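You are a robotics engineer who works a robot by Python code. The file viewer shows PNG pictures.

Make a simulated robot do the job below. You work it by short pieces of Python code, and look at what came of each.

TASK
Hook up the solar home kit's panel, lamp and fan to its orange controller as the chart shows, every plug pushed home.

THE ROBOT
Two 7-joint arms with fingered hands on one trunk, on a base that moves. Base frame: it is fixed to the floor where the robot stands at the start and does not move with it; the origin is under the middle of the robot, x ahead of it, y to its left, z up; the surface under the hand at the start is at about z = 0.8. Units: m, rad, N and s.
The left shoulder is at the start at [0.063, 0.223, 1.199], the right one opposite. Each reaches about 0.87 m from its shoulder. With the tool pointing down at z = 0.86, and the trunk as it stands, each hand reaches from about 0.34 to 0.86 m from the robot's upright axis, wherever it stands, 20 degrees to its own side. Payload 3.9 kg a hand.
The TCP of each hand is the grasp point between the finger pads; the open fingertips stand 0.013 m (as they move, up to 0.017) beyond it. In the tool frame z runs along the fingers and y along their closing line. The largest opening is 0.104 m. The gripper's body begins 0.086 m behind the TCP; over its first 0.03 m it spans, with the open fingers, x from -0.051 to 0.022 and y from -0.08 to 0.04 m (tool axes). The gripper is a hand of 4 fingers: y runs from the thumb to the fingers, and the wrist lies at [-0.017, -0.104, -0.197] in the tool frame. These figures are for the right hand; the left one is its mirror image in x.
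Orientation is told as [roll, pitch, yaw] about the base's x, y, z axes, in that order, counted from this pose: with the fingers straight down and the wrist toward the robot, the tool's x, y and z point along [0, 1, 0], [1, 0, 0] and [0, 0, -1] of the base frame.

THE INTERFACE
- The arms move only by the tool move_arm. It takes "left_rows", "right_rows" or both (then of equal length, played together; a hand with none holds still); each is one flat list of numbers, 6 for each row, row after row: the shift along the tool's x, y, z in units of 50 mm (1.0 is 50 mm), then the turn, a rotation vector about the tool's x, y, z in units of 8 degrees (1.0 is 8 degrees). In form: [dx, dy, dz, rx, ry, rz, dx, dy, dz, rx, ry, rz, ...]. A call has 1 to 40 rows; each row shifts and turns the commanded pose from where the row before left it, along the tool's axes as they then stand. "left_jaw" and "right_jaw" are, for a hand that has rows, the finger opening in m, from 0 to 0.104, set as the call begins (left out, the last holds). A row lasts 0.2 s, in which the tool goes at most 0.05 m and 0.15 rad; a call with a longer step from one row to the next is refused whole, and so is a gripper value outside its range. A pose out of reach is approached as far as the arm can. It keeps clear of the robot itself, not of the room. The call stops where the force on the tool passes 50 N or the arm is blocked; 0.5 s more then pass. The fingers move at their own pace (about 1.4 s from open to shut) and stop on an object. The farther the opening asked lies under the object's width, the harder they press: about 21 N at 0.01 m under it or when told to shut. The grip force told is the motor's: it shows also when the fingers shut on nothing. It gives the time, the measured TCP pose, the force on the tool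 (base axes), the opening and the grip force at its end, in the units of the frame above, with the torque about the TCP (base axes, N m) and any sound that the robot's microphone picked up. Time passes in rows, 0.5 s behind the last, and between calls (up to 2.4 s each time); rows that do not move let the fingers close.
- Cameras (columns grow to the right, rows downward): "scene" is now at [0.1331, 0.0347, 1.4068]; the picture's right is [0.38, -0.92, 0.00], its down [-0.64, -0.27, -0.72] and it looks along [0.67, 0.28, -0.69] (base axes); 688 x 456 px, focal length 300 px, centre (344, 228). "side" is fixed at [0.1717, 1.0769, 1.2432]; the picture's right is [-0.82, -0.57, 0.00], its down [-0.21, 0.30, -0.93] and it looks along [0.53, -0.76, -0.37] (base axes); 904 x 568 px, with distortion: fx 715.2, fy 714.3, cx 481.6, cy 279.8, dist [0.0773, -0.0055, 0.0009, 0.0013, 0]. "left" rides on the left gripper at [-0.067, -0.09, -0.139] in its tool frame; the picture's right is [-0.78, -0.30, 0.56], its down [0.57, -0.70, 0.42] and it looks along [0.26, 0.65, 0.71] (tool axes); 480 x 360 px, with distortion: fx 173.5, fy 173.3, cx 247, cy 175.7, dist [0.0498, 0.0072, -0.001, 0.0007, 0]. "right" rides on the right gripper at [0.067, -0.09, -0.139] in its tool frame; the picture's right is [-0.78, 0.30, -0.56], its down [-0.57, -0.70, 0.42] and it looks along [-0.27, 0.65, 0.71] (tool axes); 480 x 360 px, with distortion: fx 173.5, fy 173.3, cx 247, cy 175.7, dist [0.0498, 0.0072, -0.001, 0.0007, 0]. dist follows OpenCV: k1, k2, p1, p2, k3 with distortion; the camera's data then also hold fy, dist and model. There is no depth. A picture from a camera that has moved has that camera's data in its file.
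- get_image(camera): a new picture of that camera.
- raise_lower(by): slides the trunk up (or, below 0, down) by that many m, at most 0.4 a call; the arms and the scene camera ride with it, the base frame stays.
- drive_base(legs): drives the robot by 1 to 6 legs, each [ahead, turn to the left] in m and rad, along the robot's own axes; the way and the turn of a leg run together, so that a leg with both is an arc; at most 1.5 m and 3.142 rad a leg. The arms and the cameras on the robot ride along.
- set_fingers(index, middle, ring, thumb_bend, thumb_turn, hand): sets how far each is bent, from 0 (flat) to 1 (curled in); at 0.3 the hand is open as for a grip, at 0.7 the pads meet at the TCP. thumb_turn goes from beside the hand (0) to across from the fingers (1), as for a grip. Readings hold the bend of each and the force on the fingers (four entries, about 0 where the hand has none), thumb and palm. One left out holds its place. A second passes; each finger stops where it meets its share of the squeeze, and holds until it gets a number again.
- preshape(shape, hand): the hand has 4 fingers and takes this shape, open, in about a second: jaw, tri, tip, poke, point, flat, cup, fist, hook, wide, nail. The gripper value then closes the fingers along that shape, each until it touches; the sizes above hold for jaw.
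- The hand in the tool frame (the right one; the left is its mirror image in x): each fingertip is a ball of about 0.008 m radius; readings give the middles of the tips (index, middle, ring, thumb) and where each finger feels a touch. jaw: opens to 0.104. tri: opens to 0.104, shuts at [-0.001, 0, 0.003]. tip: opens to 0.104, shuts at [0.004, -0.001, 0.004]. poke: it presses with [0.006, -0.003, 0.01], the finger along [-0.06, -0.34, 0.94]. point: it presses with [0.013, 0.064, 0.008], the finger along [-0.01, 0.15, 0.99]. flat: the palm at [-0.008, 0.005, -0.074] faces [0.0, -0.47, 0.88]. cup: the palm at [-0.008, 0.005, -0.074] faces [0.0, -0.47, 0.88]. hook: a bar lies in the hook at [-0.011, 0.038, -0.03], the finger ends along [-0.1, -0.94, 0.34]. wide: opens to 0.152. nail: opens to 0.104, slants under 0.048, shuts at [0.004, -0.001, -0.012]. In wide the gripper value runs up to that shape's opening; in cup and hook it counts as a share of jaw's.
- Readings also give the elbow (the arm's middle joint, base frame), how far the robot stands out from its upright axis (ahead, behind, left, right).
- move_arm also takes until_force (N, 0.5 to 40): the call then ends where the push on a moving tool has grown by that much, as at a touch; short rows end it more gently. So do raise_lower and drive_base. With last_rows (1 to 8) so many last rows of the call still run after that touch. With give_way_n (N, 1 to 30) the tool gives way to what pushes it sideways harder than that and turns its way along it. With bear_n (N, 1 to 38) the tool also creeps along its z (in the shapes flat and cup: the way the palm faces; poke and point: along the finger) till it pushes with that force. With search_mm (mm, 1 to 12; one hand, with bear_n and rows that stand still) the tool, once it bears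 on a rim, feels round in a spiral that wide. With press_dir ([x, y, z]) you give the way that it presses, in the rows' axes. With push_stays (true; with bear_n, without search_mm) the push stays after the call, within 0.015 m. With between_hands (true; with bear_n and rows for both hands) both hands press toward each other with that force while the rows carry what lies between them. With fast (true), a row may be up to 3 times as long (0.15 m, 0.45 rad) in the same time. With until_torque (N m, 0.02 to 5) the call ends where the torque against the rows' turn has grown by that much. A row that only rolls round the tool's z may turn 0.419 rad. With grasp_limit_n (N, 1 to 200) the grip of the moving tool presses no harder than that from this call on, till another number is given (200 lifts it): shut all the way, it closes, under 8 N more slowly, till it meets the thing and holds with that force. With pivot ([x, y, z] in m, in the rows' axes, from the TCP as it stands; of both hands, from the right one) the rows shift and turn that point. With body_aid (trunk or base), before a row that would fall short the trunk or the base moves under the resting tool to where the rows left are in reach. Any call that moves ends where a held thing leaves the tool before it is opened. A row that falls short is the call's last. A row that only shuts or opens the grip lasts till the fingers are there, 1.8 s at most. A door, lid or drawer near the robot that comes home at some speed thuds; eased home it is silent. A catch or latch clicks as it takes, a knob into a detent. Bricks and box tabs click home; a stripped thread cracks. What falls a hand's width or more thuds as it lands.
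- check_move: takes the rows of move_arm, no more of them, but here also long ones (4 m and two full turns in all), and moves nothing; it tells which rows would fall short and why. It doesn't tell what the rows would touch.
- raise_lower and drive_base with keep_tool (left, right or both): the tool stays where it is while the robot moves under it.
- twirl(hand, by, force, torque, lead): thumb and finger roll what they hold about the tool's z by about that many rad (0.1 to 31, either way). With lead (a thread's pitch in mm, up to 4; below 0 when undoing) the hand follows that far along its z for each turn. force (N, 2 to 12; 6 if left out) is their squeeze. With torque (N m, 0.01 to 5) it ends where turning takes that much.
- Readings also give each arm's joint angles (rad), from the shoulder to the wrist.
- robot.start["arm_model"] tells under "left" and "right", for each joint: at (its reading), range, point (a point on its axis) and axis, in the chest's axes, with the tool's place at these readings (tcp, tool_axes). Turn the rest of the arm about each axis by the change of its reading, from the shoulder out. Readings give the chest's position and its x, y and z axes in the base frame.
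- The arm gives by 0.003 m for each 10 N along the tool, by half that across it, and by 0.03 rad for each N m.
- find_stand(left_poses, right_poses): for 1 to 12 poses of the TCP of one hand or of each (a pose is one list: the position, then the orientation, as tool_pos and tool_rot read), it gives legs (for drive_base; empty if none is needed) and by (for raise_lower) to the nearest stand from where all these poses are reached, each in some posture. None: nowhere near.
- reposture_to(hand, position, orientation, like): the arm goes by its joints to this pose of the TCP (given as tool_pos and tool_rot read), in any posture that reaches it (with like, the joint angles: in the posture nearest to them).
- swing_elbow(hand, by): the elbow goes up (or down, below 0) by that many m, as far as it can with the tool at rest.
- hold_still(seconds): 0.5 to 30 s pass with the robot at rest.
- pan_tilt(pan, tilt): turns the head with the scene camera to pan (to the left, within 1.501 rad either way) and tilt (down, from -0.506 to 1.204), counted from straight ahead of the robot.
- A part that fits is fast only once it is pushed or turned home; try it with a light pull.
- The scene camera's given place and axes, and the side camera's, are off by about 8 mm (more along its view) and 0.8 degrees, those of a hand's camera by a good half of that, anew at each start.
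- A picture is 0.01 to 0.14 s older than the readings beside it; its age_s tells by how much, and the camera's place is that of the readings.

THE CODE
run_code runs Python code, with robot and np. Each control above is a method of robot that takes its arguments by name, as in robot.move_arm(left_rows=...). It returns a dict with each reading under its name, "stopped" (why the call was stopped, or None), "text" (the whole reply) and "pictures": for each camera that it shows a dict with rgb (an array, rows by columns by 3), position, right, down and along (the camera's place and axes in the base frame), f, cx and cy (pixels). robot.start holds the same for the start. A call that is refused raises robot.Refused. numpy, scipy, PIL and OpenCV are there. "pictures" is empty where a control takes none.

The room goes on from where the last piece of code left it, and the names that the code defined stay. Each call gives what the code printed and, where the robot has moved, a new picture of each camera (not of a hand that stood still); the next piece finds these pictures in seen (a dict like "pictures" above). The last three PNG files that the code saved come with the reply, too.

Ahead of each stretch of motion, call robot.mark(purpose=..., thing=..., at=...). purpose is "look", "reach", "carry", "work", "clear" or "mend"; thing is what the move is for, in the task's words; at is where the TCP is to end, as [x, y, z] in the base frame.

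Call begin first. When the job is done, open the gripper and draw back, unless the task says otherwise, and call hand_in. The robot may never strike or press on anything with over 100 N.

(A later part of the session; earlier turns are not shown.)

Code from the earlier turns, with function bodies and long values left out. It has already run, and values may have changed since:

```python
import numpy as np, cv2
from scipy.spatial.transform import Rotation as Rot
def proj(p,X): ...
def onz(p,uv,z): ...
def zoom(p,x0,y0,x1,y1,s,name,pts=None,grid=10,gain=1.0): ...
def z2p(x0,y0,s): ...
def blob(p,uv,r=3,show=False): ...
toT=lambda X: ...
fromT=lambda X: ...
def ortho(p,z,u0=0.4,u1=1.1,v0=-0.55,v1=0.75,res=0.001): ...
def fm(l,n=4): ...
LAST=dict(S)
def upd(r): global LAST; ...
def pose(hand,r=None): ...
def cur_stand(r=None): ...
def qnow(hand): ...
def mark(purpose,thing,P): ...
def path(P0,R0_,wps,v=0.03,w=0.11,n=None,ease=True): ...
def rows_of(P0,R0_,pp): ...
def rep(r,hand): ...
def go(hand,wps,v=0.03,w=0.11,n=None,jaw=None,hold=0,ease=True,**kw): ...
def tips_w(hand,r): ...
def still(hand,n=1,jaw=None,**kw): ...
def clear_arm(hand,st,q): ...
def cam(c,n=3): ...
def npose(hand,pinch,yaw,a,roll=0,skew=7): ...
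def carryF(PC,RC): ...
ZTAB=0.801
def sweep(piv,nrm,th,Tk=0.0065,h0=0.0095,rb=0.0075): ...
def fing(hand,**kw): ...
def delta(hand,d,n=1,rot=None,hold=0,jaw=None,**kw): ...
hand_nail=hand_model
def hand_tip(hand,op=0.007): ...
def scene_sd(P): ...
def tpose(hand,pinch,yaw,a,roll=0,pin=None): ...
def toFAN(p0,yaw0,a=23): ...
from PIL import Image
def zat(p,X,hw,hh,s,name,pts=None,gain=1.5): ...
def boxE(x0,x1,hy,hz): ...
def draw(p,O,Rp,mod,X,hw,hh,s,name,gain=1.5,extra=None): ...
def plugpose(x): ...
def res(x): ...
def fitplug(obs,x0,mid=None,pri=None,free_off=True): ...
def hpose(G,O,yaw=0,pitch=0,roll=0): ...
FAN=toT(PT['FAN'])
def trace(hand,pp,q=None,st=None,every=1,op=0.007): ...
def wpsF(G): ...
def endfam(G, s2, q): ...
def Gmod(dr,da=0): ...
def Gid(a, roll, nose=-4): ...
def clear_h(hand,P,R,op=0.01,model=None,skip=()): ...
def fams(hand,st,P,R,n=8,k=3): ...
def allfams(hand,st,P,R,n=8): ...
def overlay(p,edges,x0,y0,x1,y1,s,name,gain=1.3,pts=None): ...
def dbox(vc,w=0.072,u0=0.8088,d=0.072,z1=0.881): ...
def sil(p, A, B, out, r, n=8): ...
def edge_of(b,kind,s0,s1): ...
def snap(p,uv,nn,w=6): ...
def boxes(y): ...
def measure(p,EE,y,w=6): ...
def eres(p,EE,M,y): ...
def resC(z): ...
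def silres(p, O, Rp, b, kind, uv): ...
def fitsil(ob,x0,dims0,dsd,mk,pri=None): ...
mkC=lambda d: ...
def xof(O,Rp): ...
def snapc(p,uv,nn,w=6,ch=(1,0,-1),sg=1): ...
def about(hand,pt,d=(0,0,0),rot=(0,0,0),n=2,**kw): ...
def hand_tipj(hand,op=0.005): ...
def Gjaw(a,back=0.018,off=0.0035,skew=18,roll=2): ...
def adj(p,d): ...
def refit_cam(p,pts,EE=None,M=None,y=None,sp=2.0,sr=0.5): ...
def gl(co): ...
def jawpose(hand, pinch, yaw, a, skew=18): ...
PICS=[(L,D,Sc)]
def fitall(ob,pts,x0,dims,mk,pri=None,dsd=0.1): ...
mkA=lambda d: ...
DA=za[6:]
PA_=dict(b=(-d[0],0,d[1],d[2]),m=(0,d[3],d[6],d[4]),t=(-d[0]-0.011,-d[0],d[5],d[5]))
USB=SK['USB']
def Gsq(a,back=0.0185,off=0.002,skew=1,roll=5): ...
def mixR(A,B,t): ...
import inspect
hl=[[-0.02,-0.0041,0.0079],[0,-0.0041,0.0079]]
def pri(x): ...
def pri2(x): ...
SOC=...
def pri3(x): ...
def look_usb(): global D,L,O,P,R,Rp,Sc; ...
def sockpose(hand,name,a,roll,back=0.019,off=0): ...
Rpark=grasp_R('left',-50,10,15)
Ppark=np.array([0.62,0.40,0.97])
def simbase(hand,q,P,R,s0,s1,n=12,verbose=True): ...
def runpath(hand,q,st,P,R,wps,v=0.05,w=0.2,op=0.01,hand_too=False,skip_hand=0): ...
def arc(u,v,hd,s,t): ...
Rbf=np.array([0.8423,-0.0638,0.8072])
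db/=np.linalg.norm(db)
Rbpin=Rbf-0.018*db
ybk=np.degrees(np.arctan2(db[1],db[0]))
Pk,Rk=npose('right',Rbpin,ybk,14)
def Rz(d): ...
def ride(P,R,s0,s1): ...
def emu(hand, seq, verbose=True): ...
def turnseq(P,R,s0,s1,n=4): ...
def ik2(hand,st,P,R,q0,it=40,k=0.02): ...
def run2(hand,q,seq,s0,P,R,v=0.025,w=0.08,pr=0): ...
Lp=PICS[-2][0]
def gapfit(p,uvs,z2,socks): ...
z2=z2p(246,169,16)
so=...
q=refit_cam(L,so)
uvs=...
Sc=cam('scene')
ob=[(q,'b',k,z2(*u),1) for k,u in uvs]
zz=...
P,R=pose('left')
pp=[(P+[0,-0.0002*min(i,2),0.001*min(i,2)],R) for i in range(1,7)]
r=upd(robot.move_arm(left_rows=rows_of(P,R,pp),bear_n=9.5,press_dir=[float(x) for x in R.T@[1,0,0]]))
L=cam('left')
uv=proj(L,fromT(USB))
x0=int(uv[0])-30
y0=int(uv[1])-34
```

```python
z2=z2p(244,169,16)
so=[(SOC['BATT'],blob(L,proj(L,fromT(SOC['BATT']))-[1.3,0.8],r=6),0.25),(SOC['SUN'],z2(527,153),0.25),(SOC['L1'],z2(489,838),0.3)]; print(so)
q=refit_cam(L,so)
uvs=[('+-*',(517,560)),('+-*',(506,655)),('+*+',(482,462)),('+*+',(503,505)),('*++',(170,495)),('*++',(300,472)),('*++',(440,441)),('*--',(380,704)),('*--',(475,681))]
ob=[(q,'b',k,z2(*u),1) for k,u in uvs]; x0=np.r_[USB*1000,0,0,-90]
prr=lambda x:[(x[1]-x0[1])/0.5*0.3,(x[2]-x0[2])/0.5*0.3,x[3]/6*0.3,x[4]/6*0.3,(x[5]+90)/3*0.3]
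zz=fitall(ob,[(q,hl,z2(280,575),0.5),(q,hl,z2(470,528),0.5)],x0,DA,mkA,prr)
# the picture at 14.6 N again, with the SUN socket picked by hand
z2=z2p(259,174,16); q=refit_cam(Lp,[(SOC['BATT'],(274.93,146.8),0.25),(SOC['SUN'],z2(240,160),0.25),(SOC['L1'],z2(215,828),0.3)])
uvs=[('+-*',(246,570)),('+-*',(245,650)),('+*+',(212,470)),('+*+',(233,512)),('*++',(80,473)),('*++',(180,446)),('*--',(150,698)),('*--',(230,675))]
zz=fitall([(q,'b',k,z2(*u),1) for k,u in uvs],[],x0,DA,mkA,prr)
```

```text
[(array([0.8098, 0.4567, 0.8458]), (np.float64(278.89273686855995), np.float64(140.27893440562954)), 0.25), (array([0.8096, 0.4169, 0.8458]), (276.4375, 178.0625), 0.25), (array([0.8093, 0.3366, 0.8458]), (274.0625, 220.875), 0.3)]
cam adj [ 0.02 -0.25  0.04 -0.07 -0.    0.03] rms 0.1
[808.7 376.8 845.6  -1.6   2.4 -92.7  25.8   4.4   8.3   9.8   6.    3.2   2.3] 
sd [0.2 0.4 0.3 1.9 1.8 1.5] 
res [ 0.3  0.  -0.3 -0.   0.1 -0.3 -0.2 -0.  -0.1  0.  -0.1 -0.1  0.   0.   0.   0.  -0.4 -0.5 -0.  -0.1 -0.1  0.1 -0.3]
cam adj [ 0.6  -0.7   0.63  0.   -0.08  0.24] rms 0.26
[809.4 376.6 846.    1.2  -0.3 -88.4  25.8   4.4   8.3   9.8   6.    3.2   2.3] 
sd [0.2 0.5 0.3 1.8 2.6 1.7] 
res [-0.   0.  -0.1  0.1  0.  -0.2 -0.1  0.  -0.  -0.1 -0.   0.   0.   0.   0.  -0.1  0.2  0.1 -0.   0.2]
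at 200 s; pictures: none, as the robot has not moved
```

```python
mark('clear','white lead\'s USB plug',Ppark)
r=fing('left',index=0.625,thumb_bend=0.655)
P,R=pose('left'); hand_model=hand_tip
wl=[(P-0.035*R[:,2]+[0,0,0.001],R),(P-0.06*R[:,2]+[-0.03,0,0.05],mixR(R,Rpark,0.2)),(Ppark,Rpark)]
if r['left_gripper_force']<1:
    r=go('left',wl,v=0.03,w=0.12,until_force=None) if False else go('left',wl,v=0.03,w=0.12)
hand_model=hand_nail
D=cam('side');Sc=cam('scene'); PICS.append((None,D,Sc))
zd=draw(D,USB,Rot.from_euler('x',-90,degrees=True).as_matrix(),PA_,USB-[0.01,0,0],30,20,16,'a.png')
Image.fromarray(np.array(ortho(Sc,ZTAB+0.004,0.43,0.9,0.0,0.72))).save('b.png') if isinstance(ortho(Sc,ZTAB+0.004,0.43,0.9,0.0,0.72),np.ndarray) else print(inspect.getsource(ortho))
```

```text
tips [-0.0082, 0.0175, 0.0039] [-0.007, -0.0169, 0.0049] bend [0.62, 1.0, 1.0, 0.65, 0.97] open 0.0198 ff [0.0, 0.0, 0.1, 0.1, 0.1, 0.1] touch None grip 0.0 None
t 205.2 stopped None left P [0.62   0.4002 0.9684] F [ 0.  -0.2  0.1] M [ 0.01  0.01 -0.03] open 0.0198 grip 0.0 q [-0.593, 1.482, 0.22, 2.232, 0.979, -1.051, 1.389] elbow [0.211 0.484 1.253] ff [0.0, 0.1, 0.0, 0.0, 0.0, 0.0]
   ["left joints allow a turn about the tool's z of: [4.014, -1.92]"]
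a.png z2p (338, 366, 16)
at 205 s; pictures: scene, left, side, a.png, b.png
```

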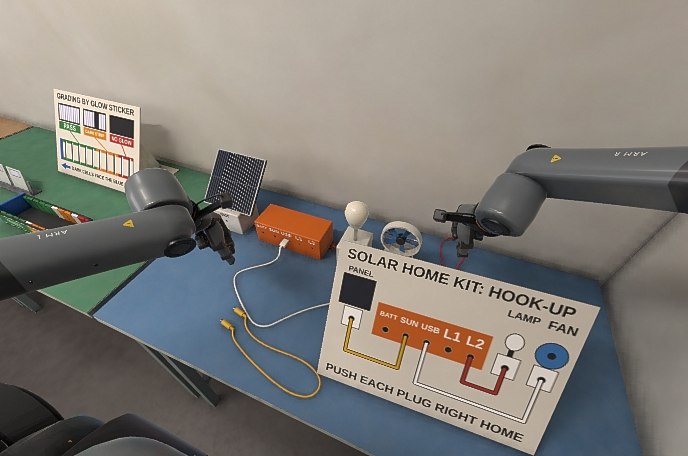

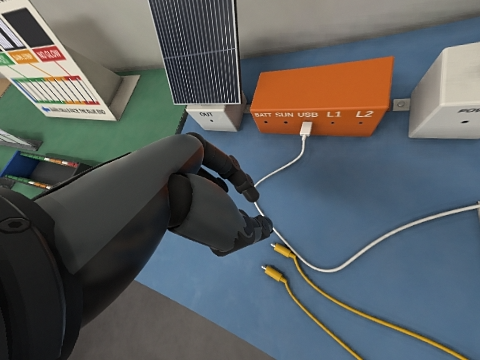

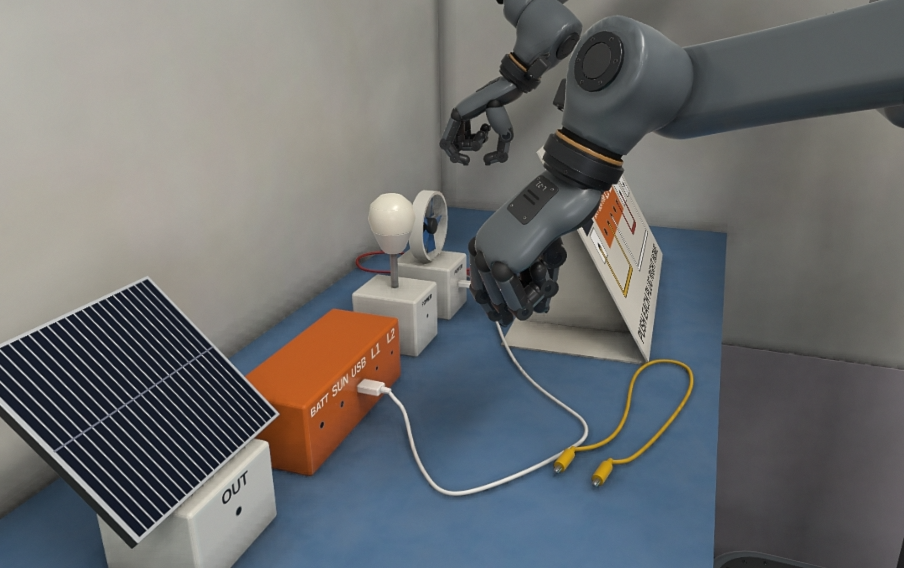

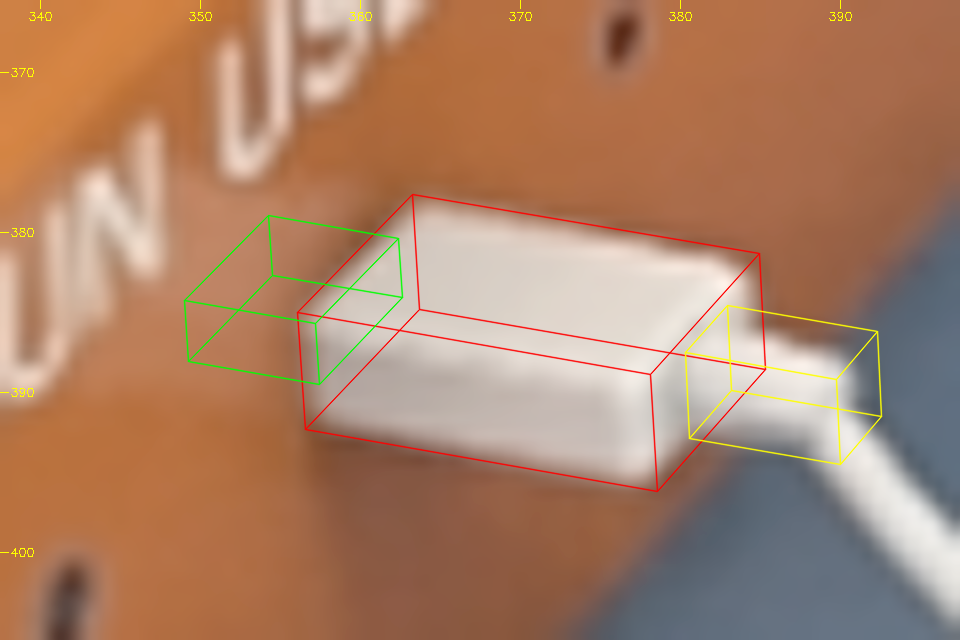

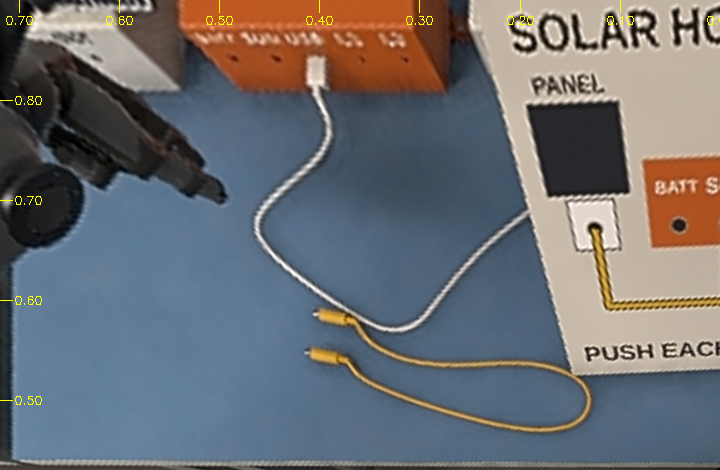

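```python
mark('reach','red lead\'s plug',Pk)
r=upd(robot.raise_lower(by=0.114,keep_tool='right')); rep(r,'right')
r=upd(robot.drive_base(legs=[[0,float(np.radians(45))]],keep_tool='right')); rep(r,'right')
st=cur_stand(); print(st[0],np.degrees(np.arctan2(st[1][1,0],st[1][0,0])),clear_arm('right',st,qnow('right')))
```

```text
t 207.5 stopped None right P [ 0.8196 -0.0594  0.99  ] F [ 0.7  0.3 -0.2] M [-0.03  0.05  0.01] open 0.0198 grip 0.1 q [1.62, 0.562, -2.019, 1.274, -1.998, 0.585, -1.784] elbow [ 0.564 -0.29   1.412] ff [0.0, 0.0, 0.0, 0.0, 0.0, 0.1]
t 214.6 stopped None right P [ 0.8223 -0.0627  0.9902] F [-0.3  0.4  0.2] M [-0.03  0.01  0.  ] open 0.0198 grip 0.0 q [1.59, 1.754, -2.314, 1.948, -2.529, 0.656, -1.325] elbow [ 0.637 -0.276  1.47 ] ff [0.0, 0.0, 0.1, 0.1, 0.0, 0.0]
[ 0.1874 -0.0285  1.3813] 44.8448564195732 (0.0572, 'hous/chart')
at 215 s; pictures: scene, left, side
```

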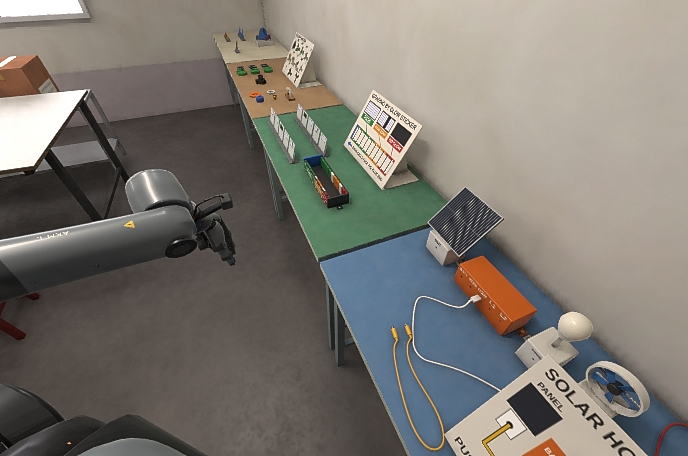

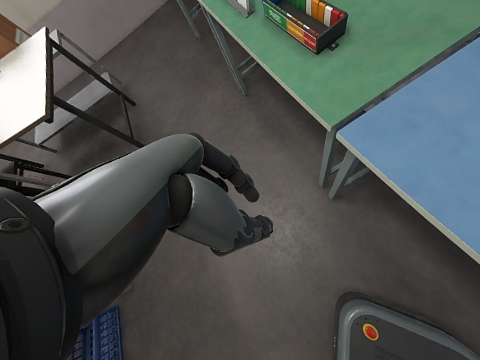

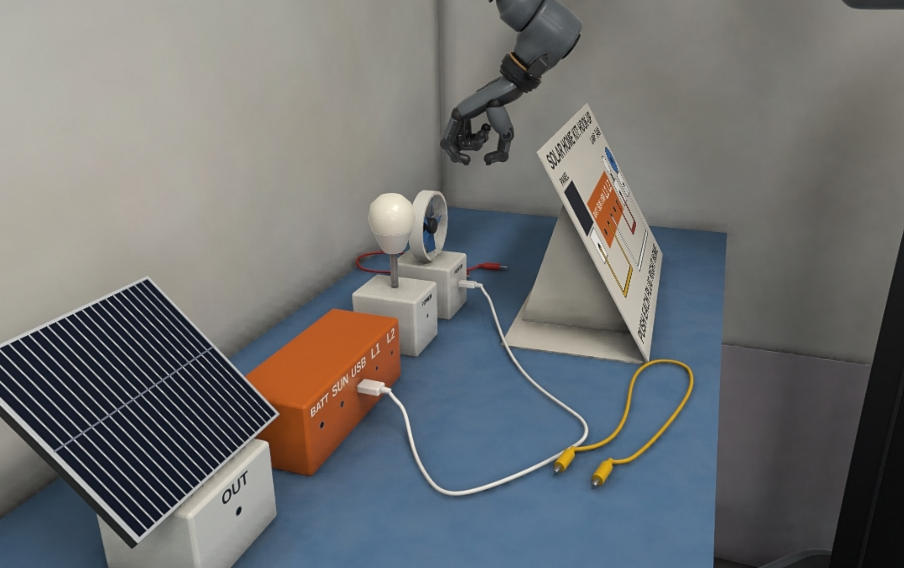

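```python
Sc=cam('scene'); L=cam('left'); Rr=cam('right'); D=cam('side')
print('white table',toT(onz(Sc,(35,170),0.8)),toT(onz(Sc,(88,92),0.8)),'leg',toT(onz(Sc,(100,218),0)),'stool',toT(onz(Sc,(22,337),0)),toT(onz(Sc,(38,297),0)))
print('crate',toT(onz(L,(118,305),0.1)),toT(onz(L,(122,355),0.1)),'base corner',toT(onz(L,(345,297),0.25)),toT(onz(L,(336,355),0.25)),toT(onz(L,(470,340),0.25)),'bench leg',toT(onz(L,(332,198),0)),LAST['stands out'])
PR,RR=pose('right')
Pk,Rk=npose('right',Rbpin,ybk,14)
wps=[(Pk+[0,0,0.13],mixR(RR,Rk,0.8)),(Pk+[0,0,0.05],Rk),(Pk,Rk)]
pp=path(PR,RR,wps,0.02,0.1); print(robot.check_move(right_rows=rows_of(PR,RR,pp))['text'])
for P_,R_ in pp[::2]: print(np.round(P_,3),fm(clear_h('right',P_,R_,0.022,hand_nail),3))
Image.fromarray(cv2.resize(Rr['rgb'],None,fx=2,fy=2,interpolation=cv2.INTER_CUBIC)).save('a.png')
```

```text
white table [-0.5832  1.7362  0.8   ] [-0.5216  2.764   0.8   ] leg [-0.7933  2.4247  0.    ] stool [-1.0463  1.4802  0.    ] [-1.0365  1.7517  0.    ]
crate [-1.1608  0.8462  0.1   ] [-1.1638  0.572   0.1   ] base corner [0.2017 0.277  0.25  ] [0.0408 0.1465 0.25  ] [0.4614 0.0482 0.25  ] bench leg [0.4903 0.6641 0.    ] [0.485, 0.243, 0.578, 0.564]
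every row is in reach
right fingertips at the last pose, as now bent (base frame): [[0.848, 0.192, 0.813], [0.859, 0.16, 0.841], [0.873, 0.145, 0.845], [0.834, 0.157, 0.812]]
[ 0.825 -0.064  0.985] wrist/chart 60 cam/chart 61 index/fan 70
[ 0.837 -0.068  0.965] cam/chart 56 index/fan 62 wrist/chart 64
[ 0.851 -0.073  0.941] cam/chart 55 index/fan 58 wrist/chart 74
[ 0.858 -0.076  0.91 ] cam/chart 50 index/fan 56 wrist/chart 76
[ 0.858 -0.076  0.874] cam/chart 52 index/fan 57 palm/fan 73
[ 0.858 -0.076  0.837] index/table 42 thumb/table 42 curl/table 54
[ 0.858 -0.076  0.807] index/table 11 thumb/table 12 curl/table 24
at 215 s; pictures: scene, side, a.png
```

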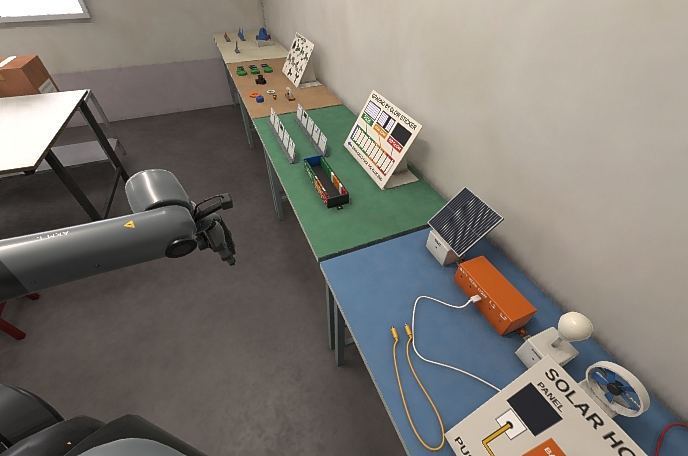

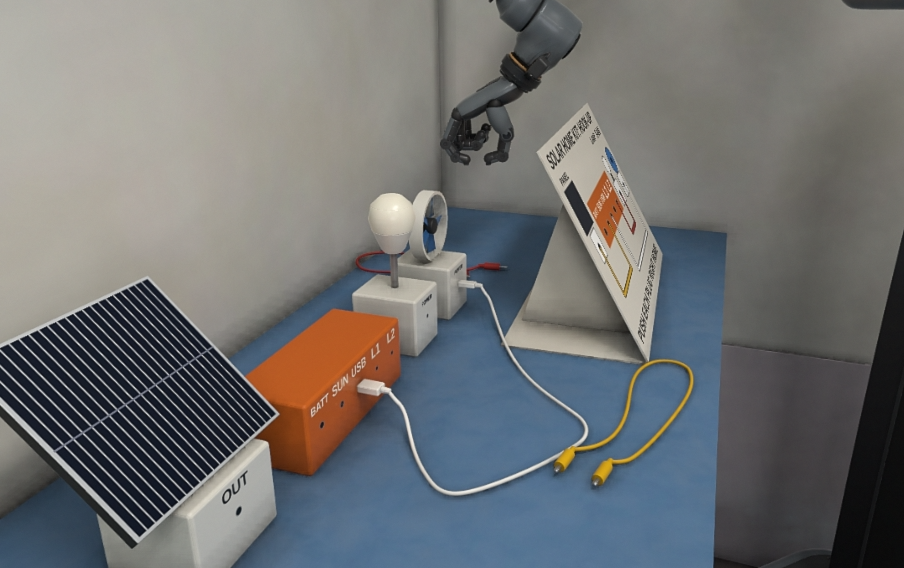

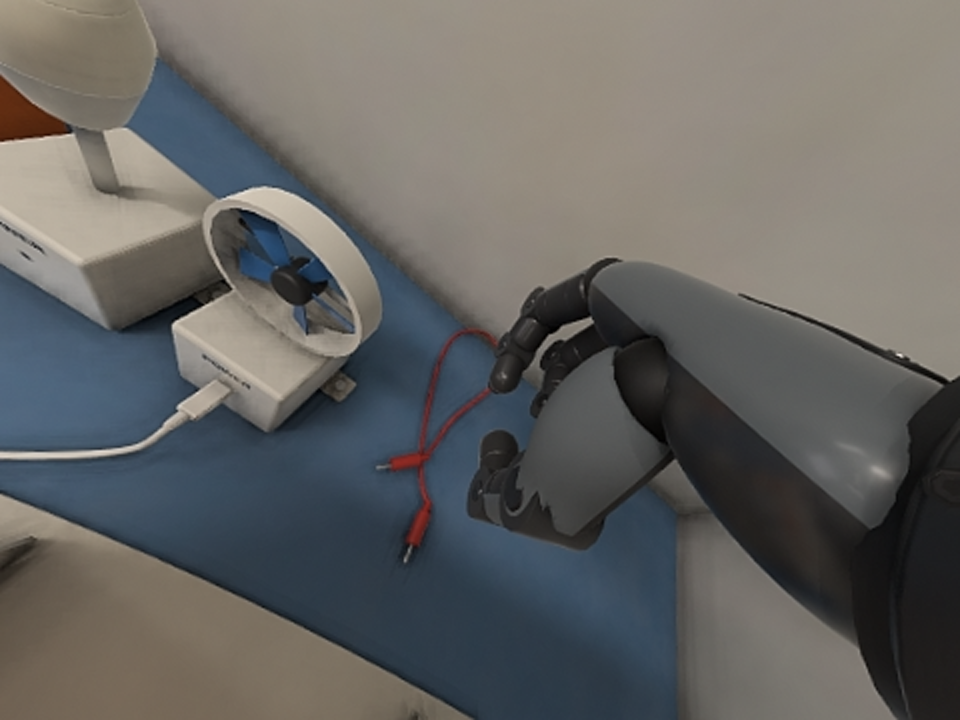

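```python
mark('reach','red lead\'s plug',Pk)
r=go('right',[(Pk+[0,0,0.12],mixR(RR,Rk,0.8)),(Pk+[0,0,0.035],Rk)],v=0.022,w=0.1,jaw=0.021,hold=1)
print(clear_arm('right',cur_stand(),qnow('right')),r['right_fingertips'])
Rr=cam('right'); D=cam('side')
zr=zat(Rr,Rbpin,45,35,11,'a.png',pts=[Rbpin,Rbf,Rbf+0.0135*db,Rbf-0.026*db])
zf=zat(Rr,FAN-[0.015,0,0],30,22,16,'b.png')
```

```text
t 217.7 stopped None right P [ 0.8577 -0.0764  0.8349] F [-0.4  0.2 -0.3] M [0.   0.   0.01] open 0.0203 grip 0.0 q [0.836, 1.309, -1.939, 1.091, -2.421, -0.342, -1.681] elbow [ 0.672 -0.22   1.337] ff [0.0, 0.1, 0.0, 0.0, 0.0, 0.0]
   ["right joints allow a turn about the tool's z of: [2.618, -0.873]"]
(0.0746, 'elbow/chart') [[0.0087, 0.0172, -0.0119], [-0.0105, -0.0036, -0.0458], [-0.0301, -0.0073, -0.0538], [-0.0007, -0.0192, -0.0131]]
a.png z2p (190, 186, 11)
b.png z2p (88, 86, 16)
at 218 s; pictures: scene, right, side, a.png, b.png
```

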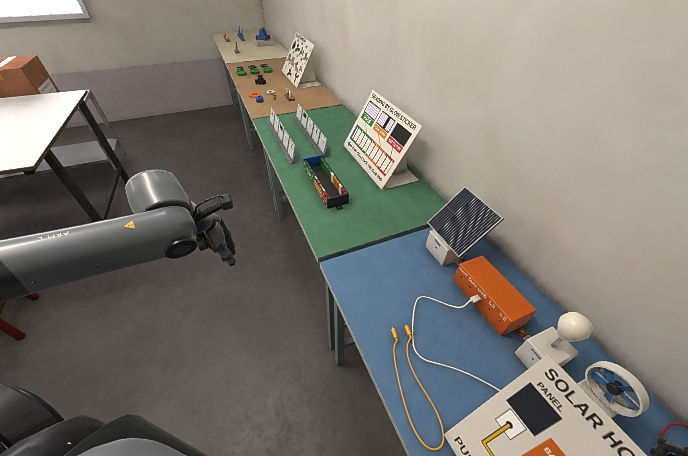

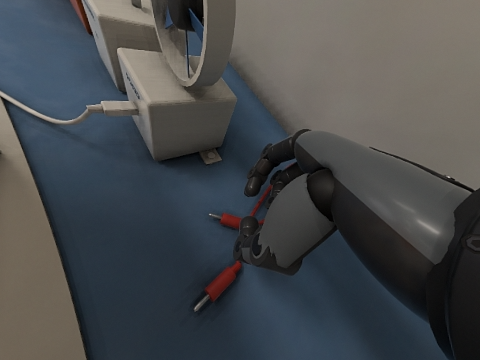

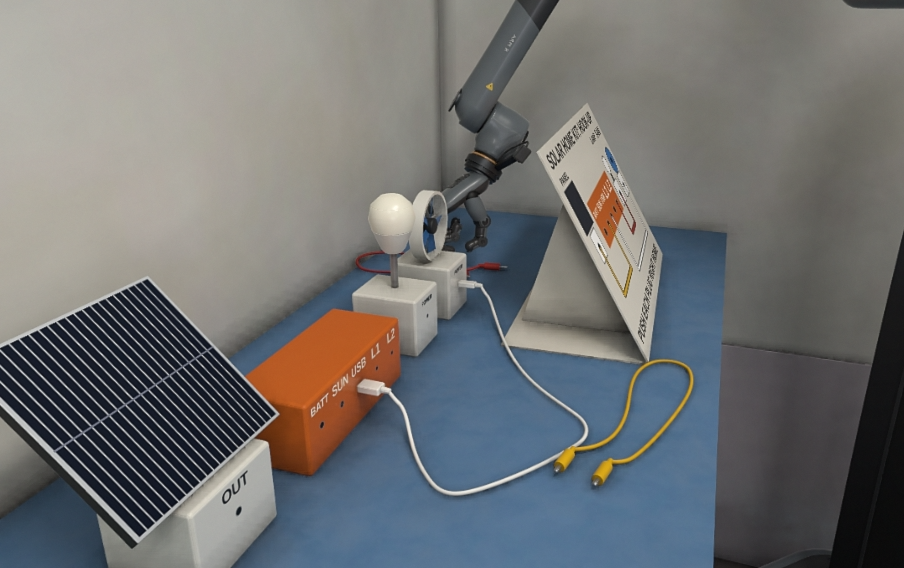

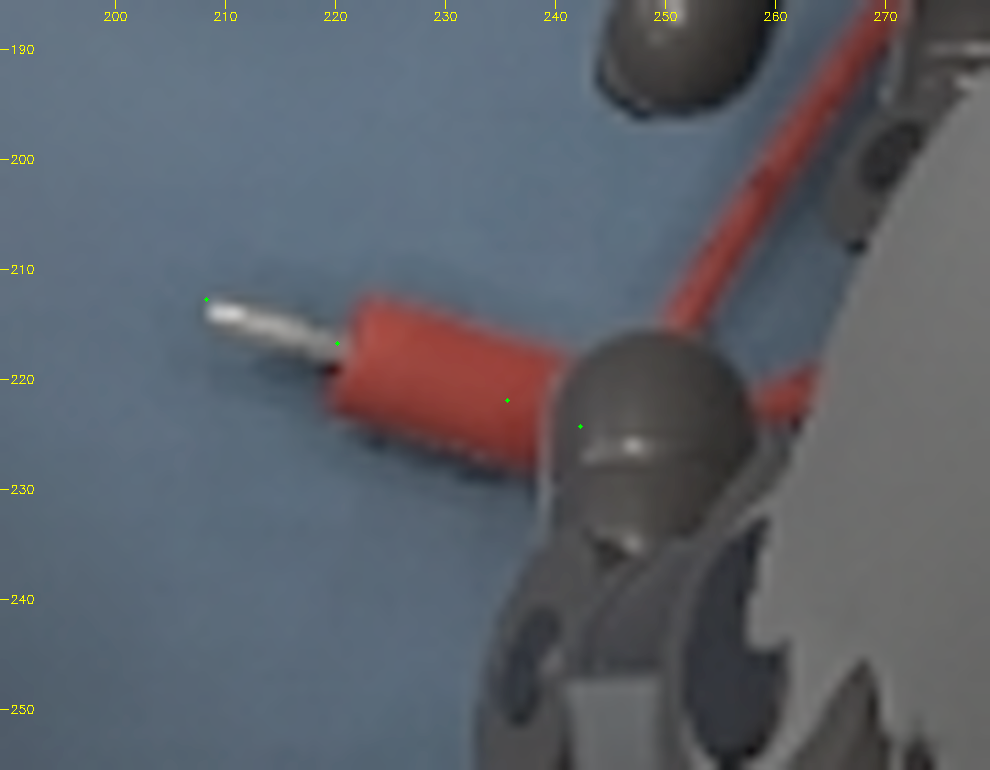

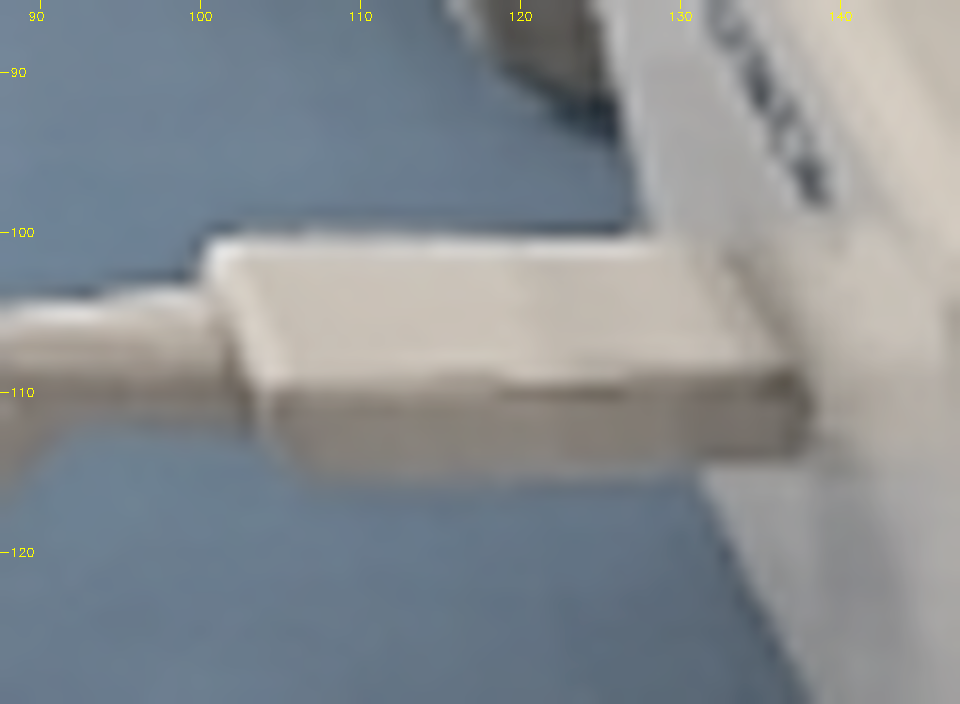

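```python
f_,t_,m_=[toT(onz(Rr,zr(*u),ZTAB+0.0062)) for u in((345,352),(207,311),(520,412))]; print(f_,t_,m_)
db=(t_-m_)/np.linalg.norm(t_-m_); ybk=np.degrees(np.arctan2(db[1],db[0])); Rbpin=m_+db*((f_-m_)@db-0.0175); print(ybk,Rbpin)
Pk,Rk=npose('right',Rbpin,ybk,14)
P,R=pose('right')
pp=path(P,R,[(Pk+[0,0,0.008],Rk)],0.008,0.1,ease=False)+[(Pk+[0,0,0.008-0.002*i],Rk) for i in range(1,9)]
r=upd(robot.move_arm(right_rows=rows_of(P,R,pp),until_force=2.5)); rep(r,'right'); print(Pk,[toT(t) for t in tips_w('right',r)])
Rr=cam('right'); zr=zat(Rr,Rbpin,45,35,11,'a.png',pts=[Rbpin,f_,t_])
```

```text
[ 0.8426 -0.065   0.8072] [ 0.8325 -0.0552  0.8072] [ 0.8553 -0.0785  0.8072]
134.39118842841137 [ 0.8546 -0.0777  0.8072]
t 220.8 stopped stopped in row 11 (right hand): the force on the tool changed by as much as was asked; the commanded pose now lies on the row's line, as far along as the tool got right P [ 0.858  -0.0766  0.7971] F [ 0.6 -0.1  0.5] M [ 0.03 -0.02 -0.01] open 0.0203 grip 0.0 q [0.749, 1.173, -1.906, 0.904, -2.426, -0.403, -1.672] elbow [ 0.666 -0.203  1.298] ff [0.0, 0.1, 0.0, 0.0, 0.1, 0.0]
   ["right joints allow a turn about the tool's z of: [2.269, -0.524]"]
[ 0.8574 -0.0769  0.7991] [array([ 0.8685, -0.0614,  0.8102]), array([ 0.8691, -0.0947,  0.8392]), array([ 0.8791, -0.1135,  0.8424]), array([ 0.8455, -0.0912,  0.8102])]
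a.png z2p (203, 175, 11)
at 221 s; pictures: scene, right, side, a.png
```

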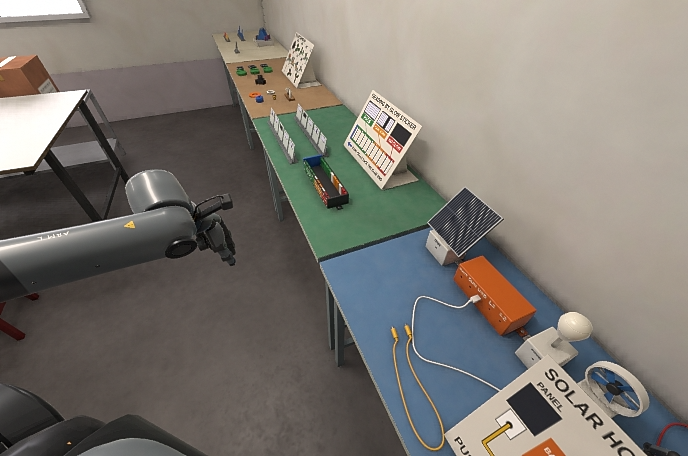

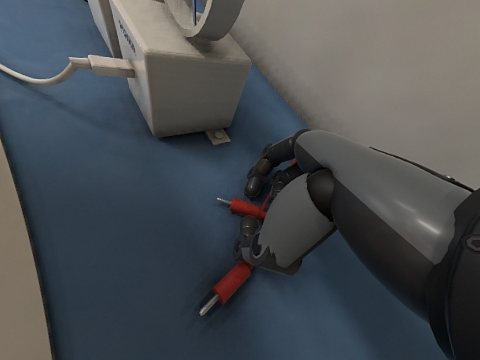

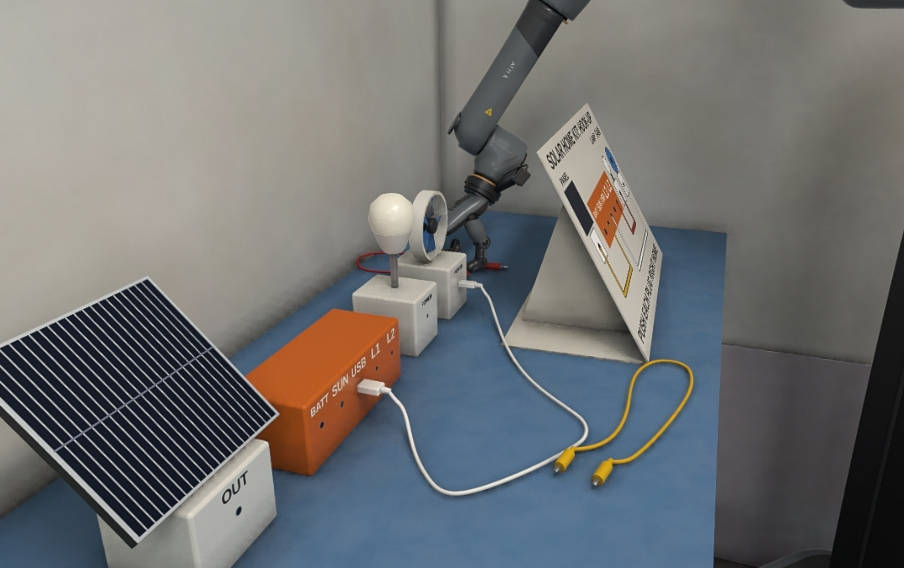

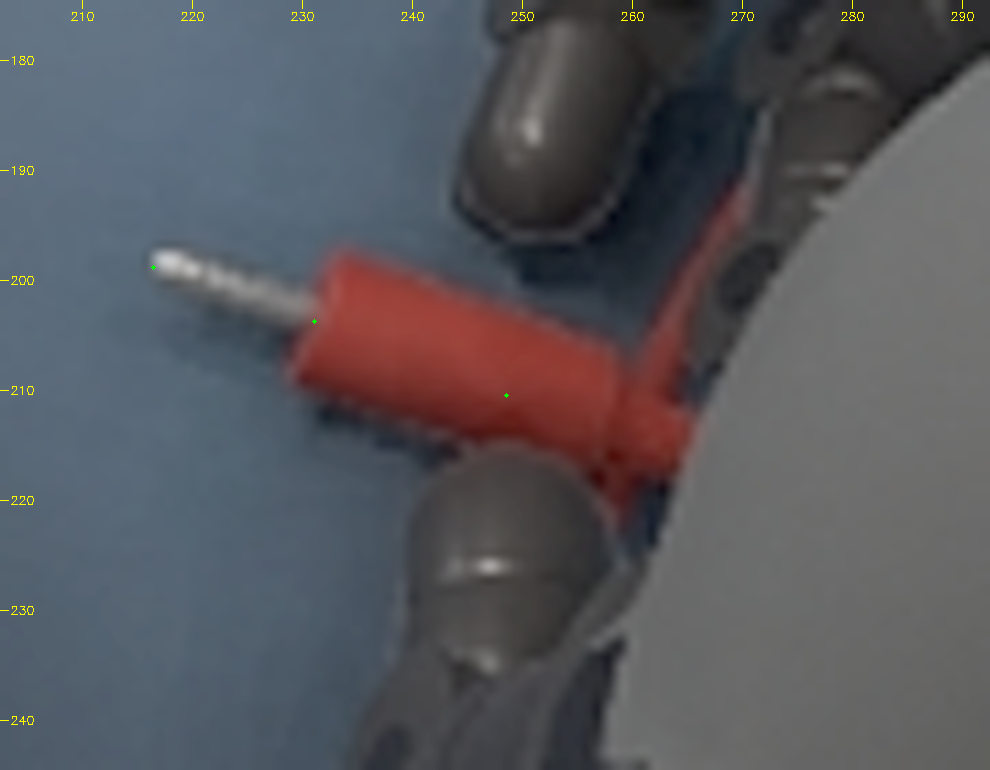

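```python
P,R=pose('right')
r=still('right',3,jaw=0.0,grasp_limit_n=6,bear_n=3,press_dir=[float(x) for x in R.T@[0,0,-1]]); print(r['right_fingertips'])
Rr=cam('right'); zr=zat(Rr,Rbpin,45,35,11,'a.png',pts=[Rbpin,f_,t_])
```

```text
t 223.1 stopped None right P [ 0.8584 -0.0752  0.7952] F [-0.4  0.   2.9] M [ 0.    0.01 -0.01] open 0.0061 grip 5.5 q [0.744, 1.166, -1.904, 0.89, -2.426, -0.408, -1.67] elbow [ 0.669 -0.203  1.295] ff [5.3, 0.0, 0.0, 0.1, 5.0, 0.0]
   ['left_mean force: [-0.08, 0.28, -0.26]', 'right_mean force: [-0.33, 0.09, 3.29]', 'right_touch: [[0.0066, 0.0032, -0.0115], -, -, [0.0006, -0.0078, -0.0118]]', "right joints allow a turn about the tool's z of: [2.269, -0.524]"]
[[0.0089, 0.0082, -0.012], [-0.0104, -0.0036, -0.0556], [-0.0301, -0.0058, -0.0627], [0.0001, -0.0142, -0.0138]]
a.png z2p (204, 175, 11)
at 223 s; pictures: scene, right, side, a.png
```

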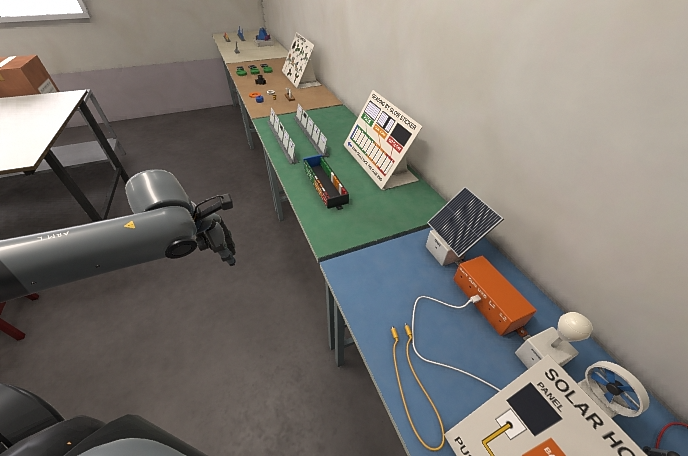

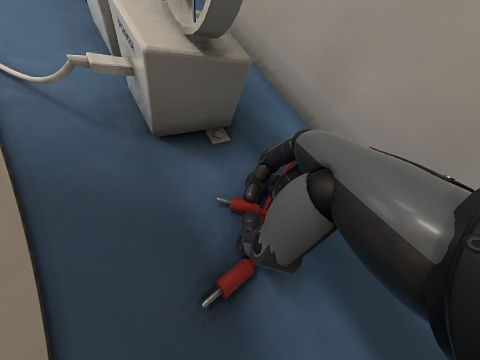

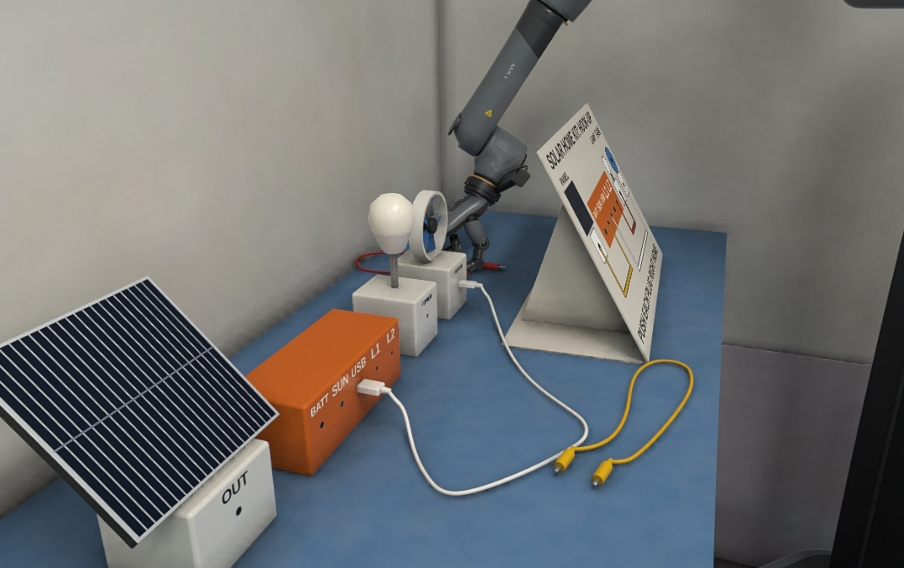

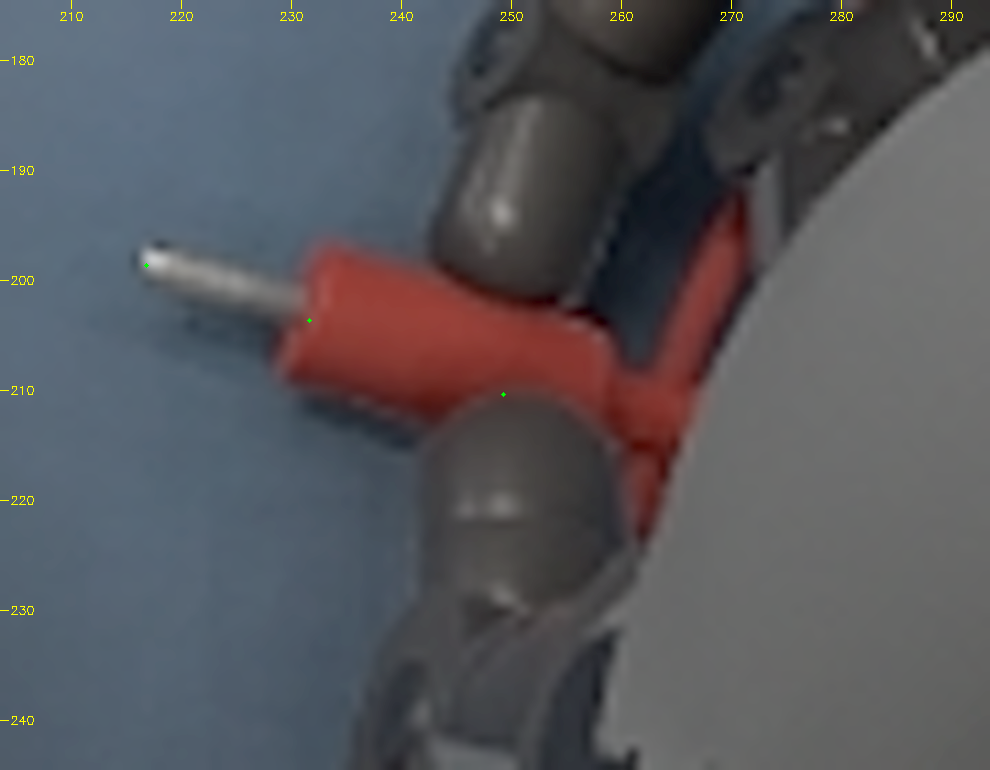

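```python
P,R=pose('right')
mark('carry','red lead\'s plug',P+[0,0,0.02])
pp=[(P+[0,0,z],R) for z in(0,0,0.0005,0.003,0.008,0.014,0.02,0.02)]
r=upd(robot.move_arm(right_rows=rows_of(P,R,pp),grasp_limit_n=16)); rep(r,'right'); print(r['right_fingertips'])
def rview(name='a.png'):
    global Rr
    Rr=cam('right'); zoom(Rr,204,175,284,245,12,name,gain=1.5); return z2p(204,175,12)
zr=rview()
```

```text
t 225.7 stopped None right P [ 0.8581 -0.0772  0.8139] F [-0.2 -0.7 -0.5] M [-0.03  0.01  0.01] open 0.0038 grip 16.6 q [0.785, 1.236, -1.92, 0.988, -2.428, -0.382, -1.679] elbow [ 0.671 -0.209  1.314] ff [13.5, 0.1, 0.0, 0.1, 12.3, 0.0]
   ['right_touch: [[0.0053, 0.0026, -0.0098], -, -, [-0.0008, -0.0077, -0.0105]]', "right joints allow a turn about the tool's z of: [2.443, -0.698]"]
[[0.0085, 0.0064, -0.0115], [-0.0108, -0.0022, -0.0565], [-0.0299, -0.0044, -0.0639], [-0.0019, -0.0133, -0.0137]]
at 226 s; pictures: scene, right, side, a.png
```

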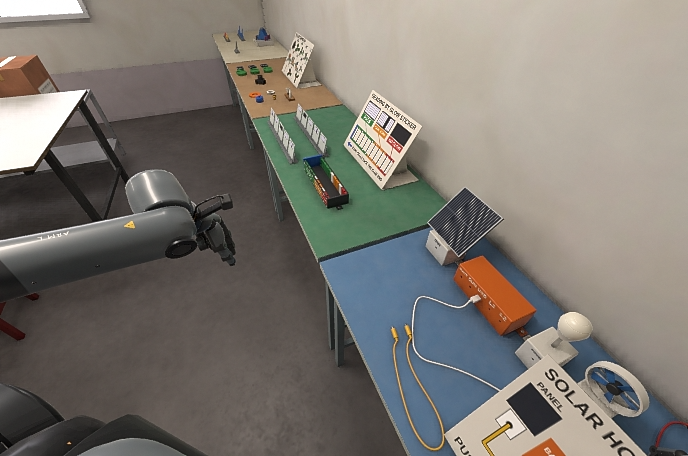

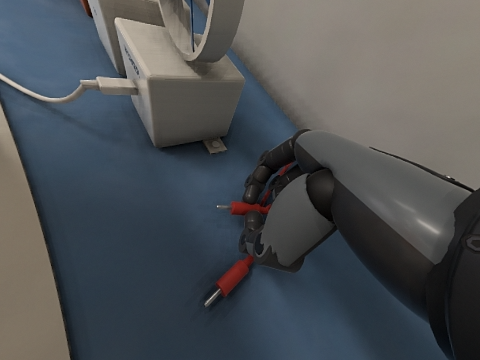

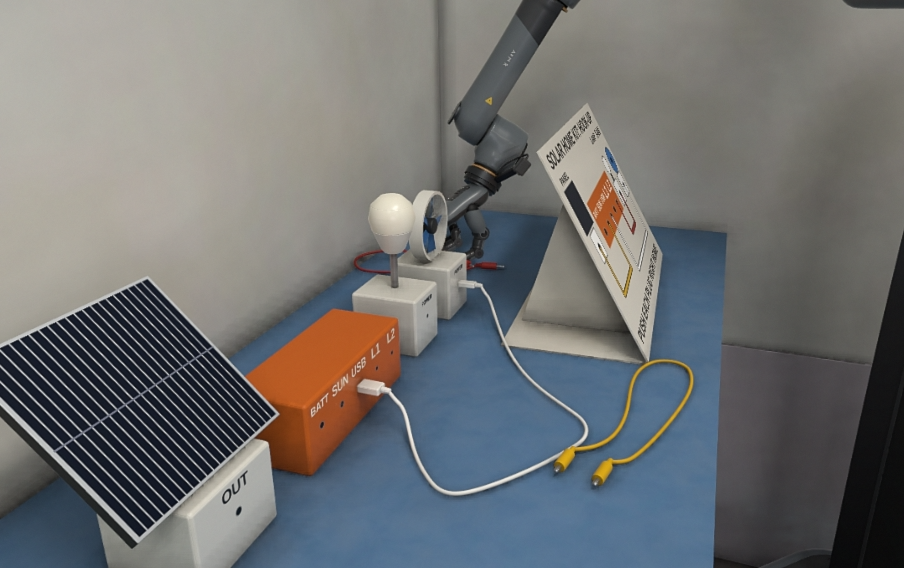

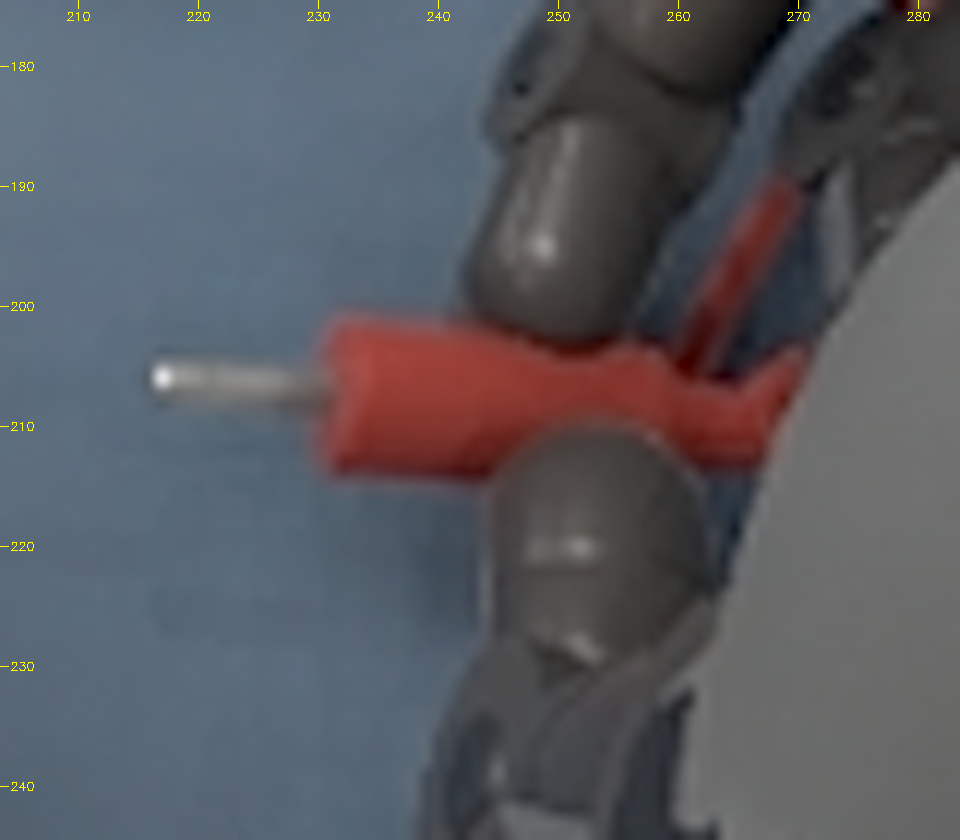

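```python
print(LAST['right_bend'],LAST['right_shape'],LAST['left_bend'])
r=robot.get_image(camera='right'); print(r['text'][-900:])
```

```text
[0.76, 1.0, 1.0, 0.5, 1.0] nail [0.62, 1.0, 1.0, 0.65, 0.97]
taken
at 226 s; pictures: none, as the robot has not moved
```

```python
r=fing('right',thumb_turn=0.94); rep(r,'right'); zr=rview()
```

```text
tips [0.008, 0.0076, -0.0106] [0.0064, -0.0143, -0.0134] bend [0.75, 1.0, 1.0, 0.5, 0.98] open 0.0064 ff [14.7, 0.0, 0.0, 0.0, 14.4, 0.0] touch [[0.0092, 0.0023, -0.0074], None, None, [0.0048, -0.0086, -0.0084]] grip 14.8 None
t 226.6 stopped None right P [ 0.8582 -0.0771  0.814 ] F [0.5 0.2 0.1] M [-0.02  0.02  0.02] open 0.0064 grip 14.8 q [0.785, 1.236, -1.92, 0.988, -2.428, -0.382, -1.679] elbow [ 0.671 -0.209  1.314] ff [14.7, 0.0, 0.0, 0.0, 14.4, 0.0]
   ['left_mean force: [-0.27, -0.24, 0.04]', 'right_mean force: [-0.03, -0.06, -0.17]', 'right_touch: [[0.0092, 0.0023, -0.0074], -, -, [0.0048, -0.0086, -0.0084]]']
at 227 s; pictures: scene, side, a.png
```

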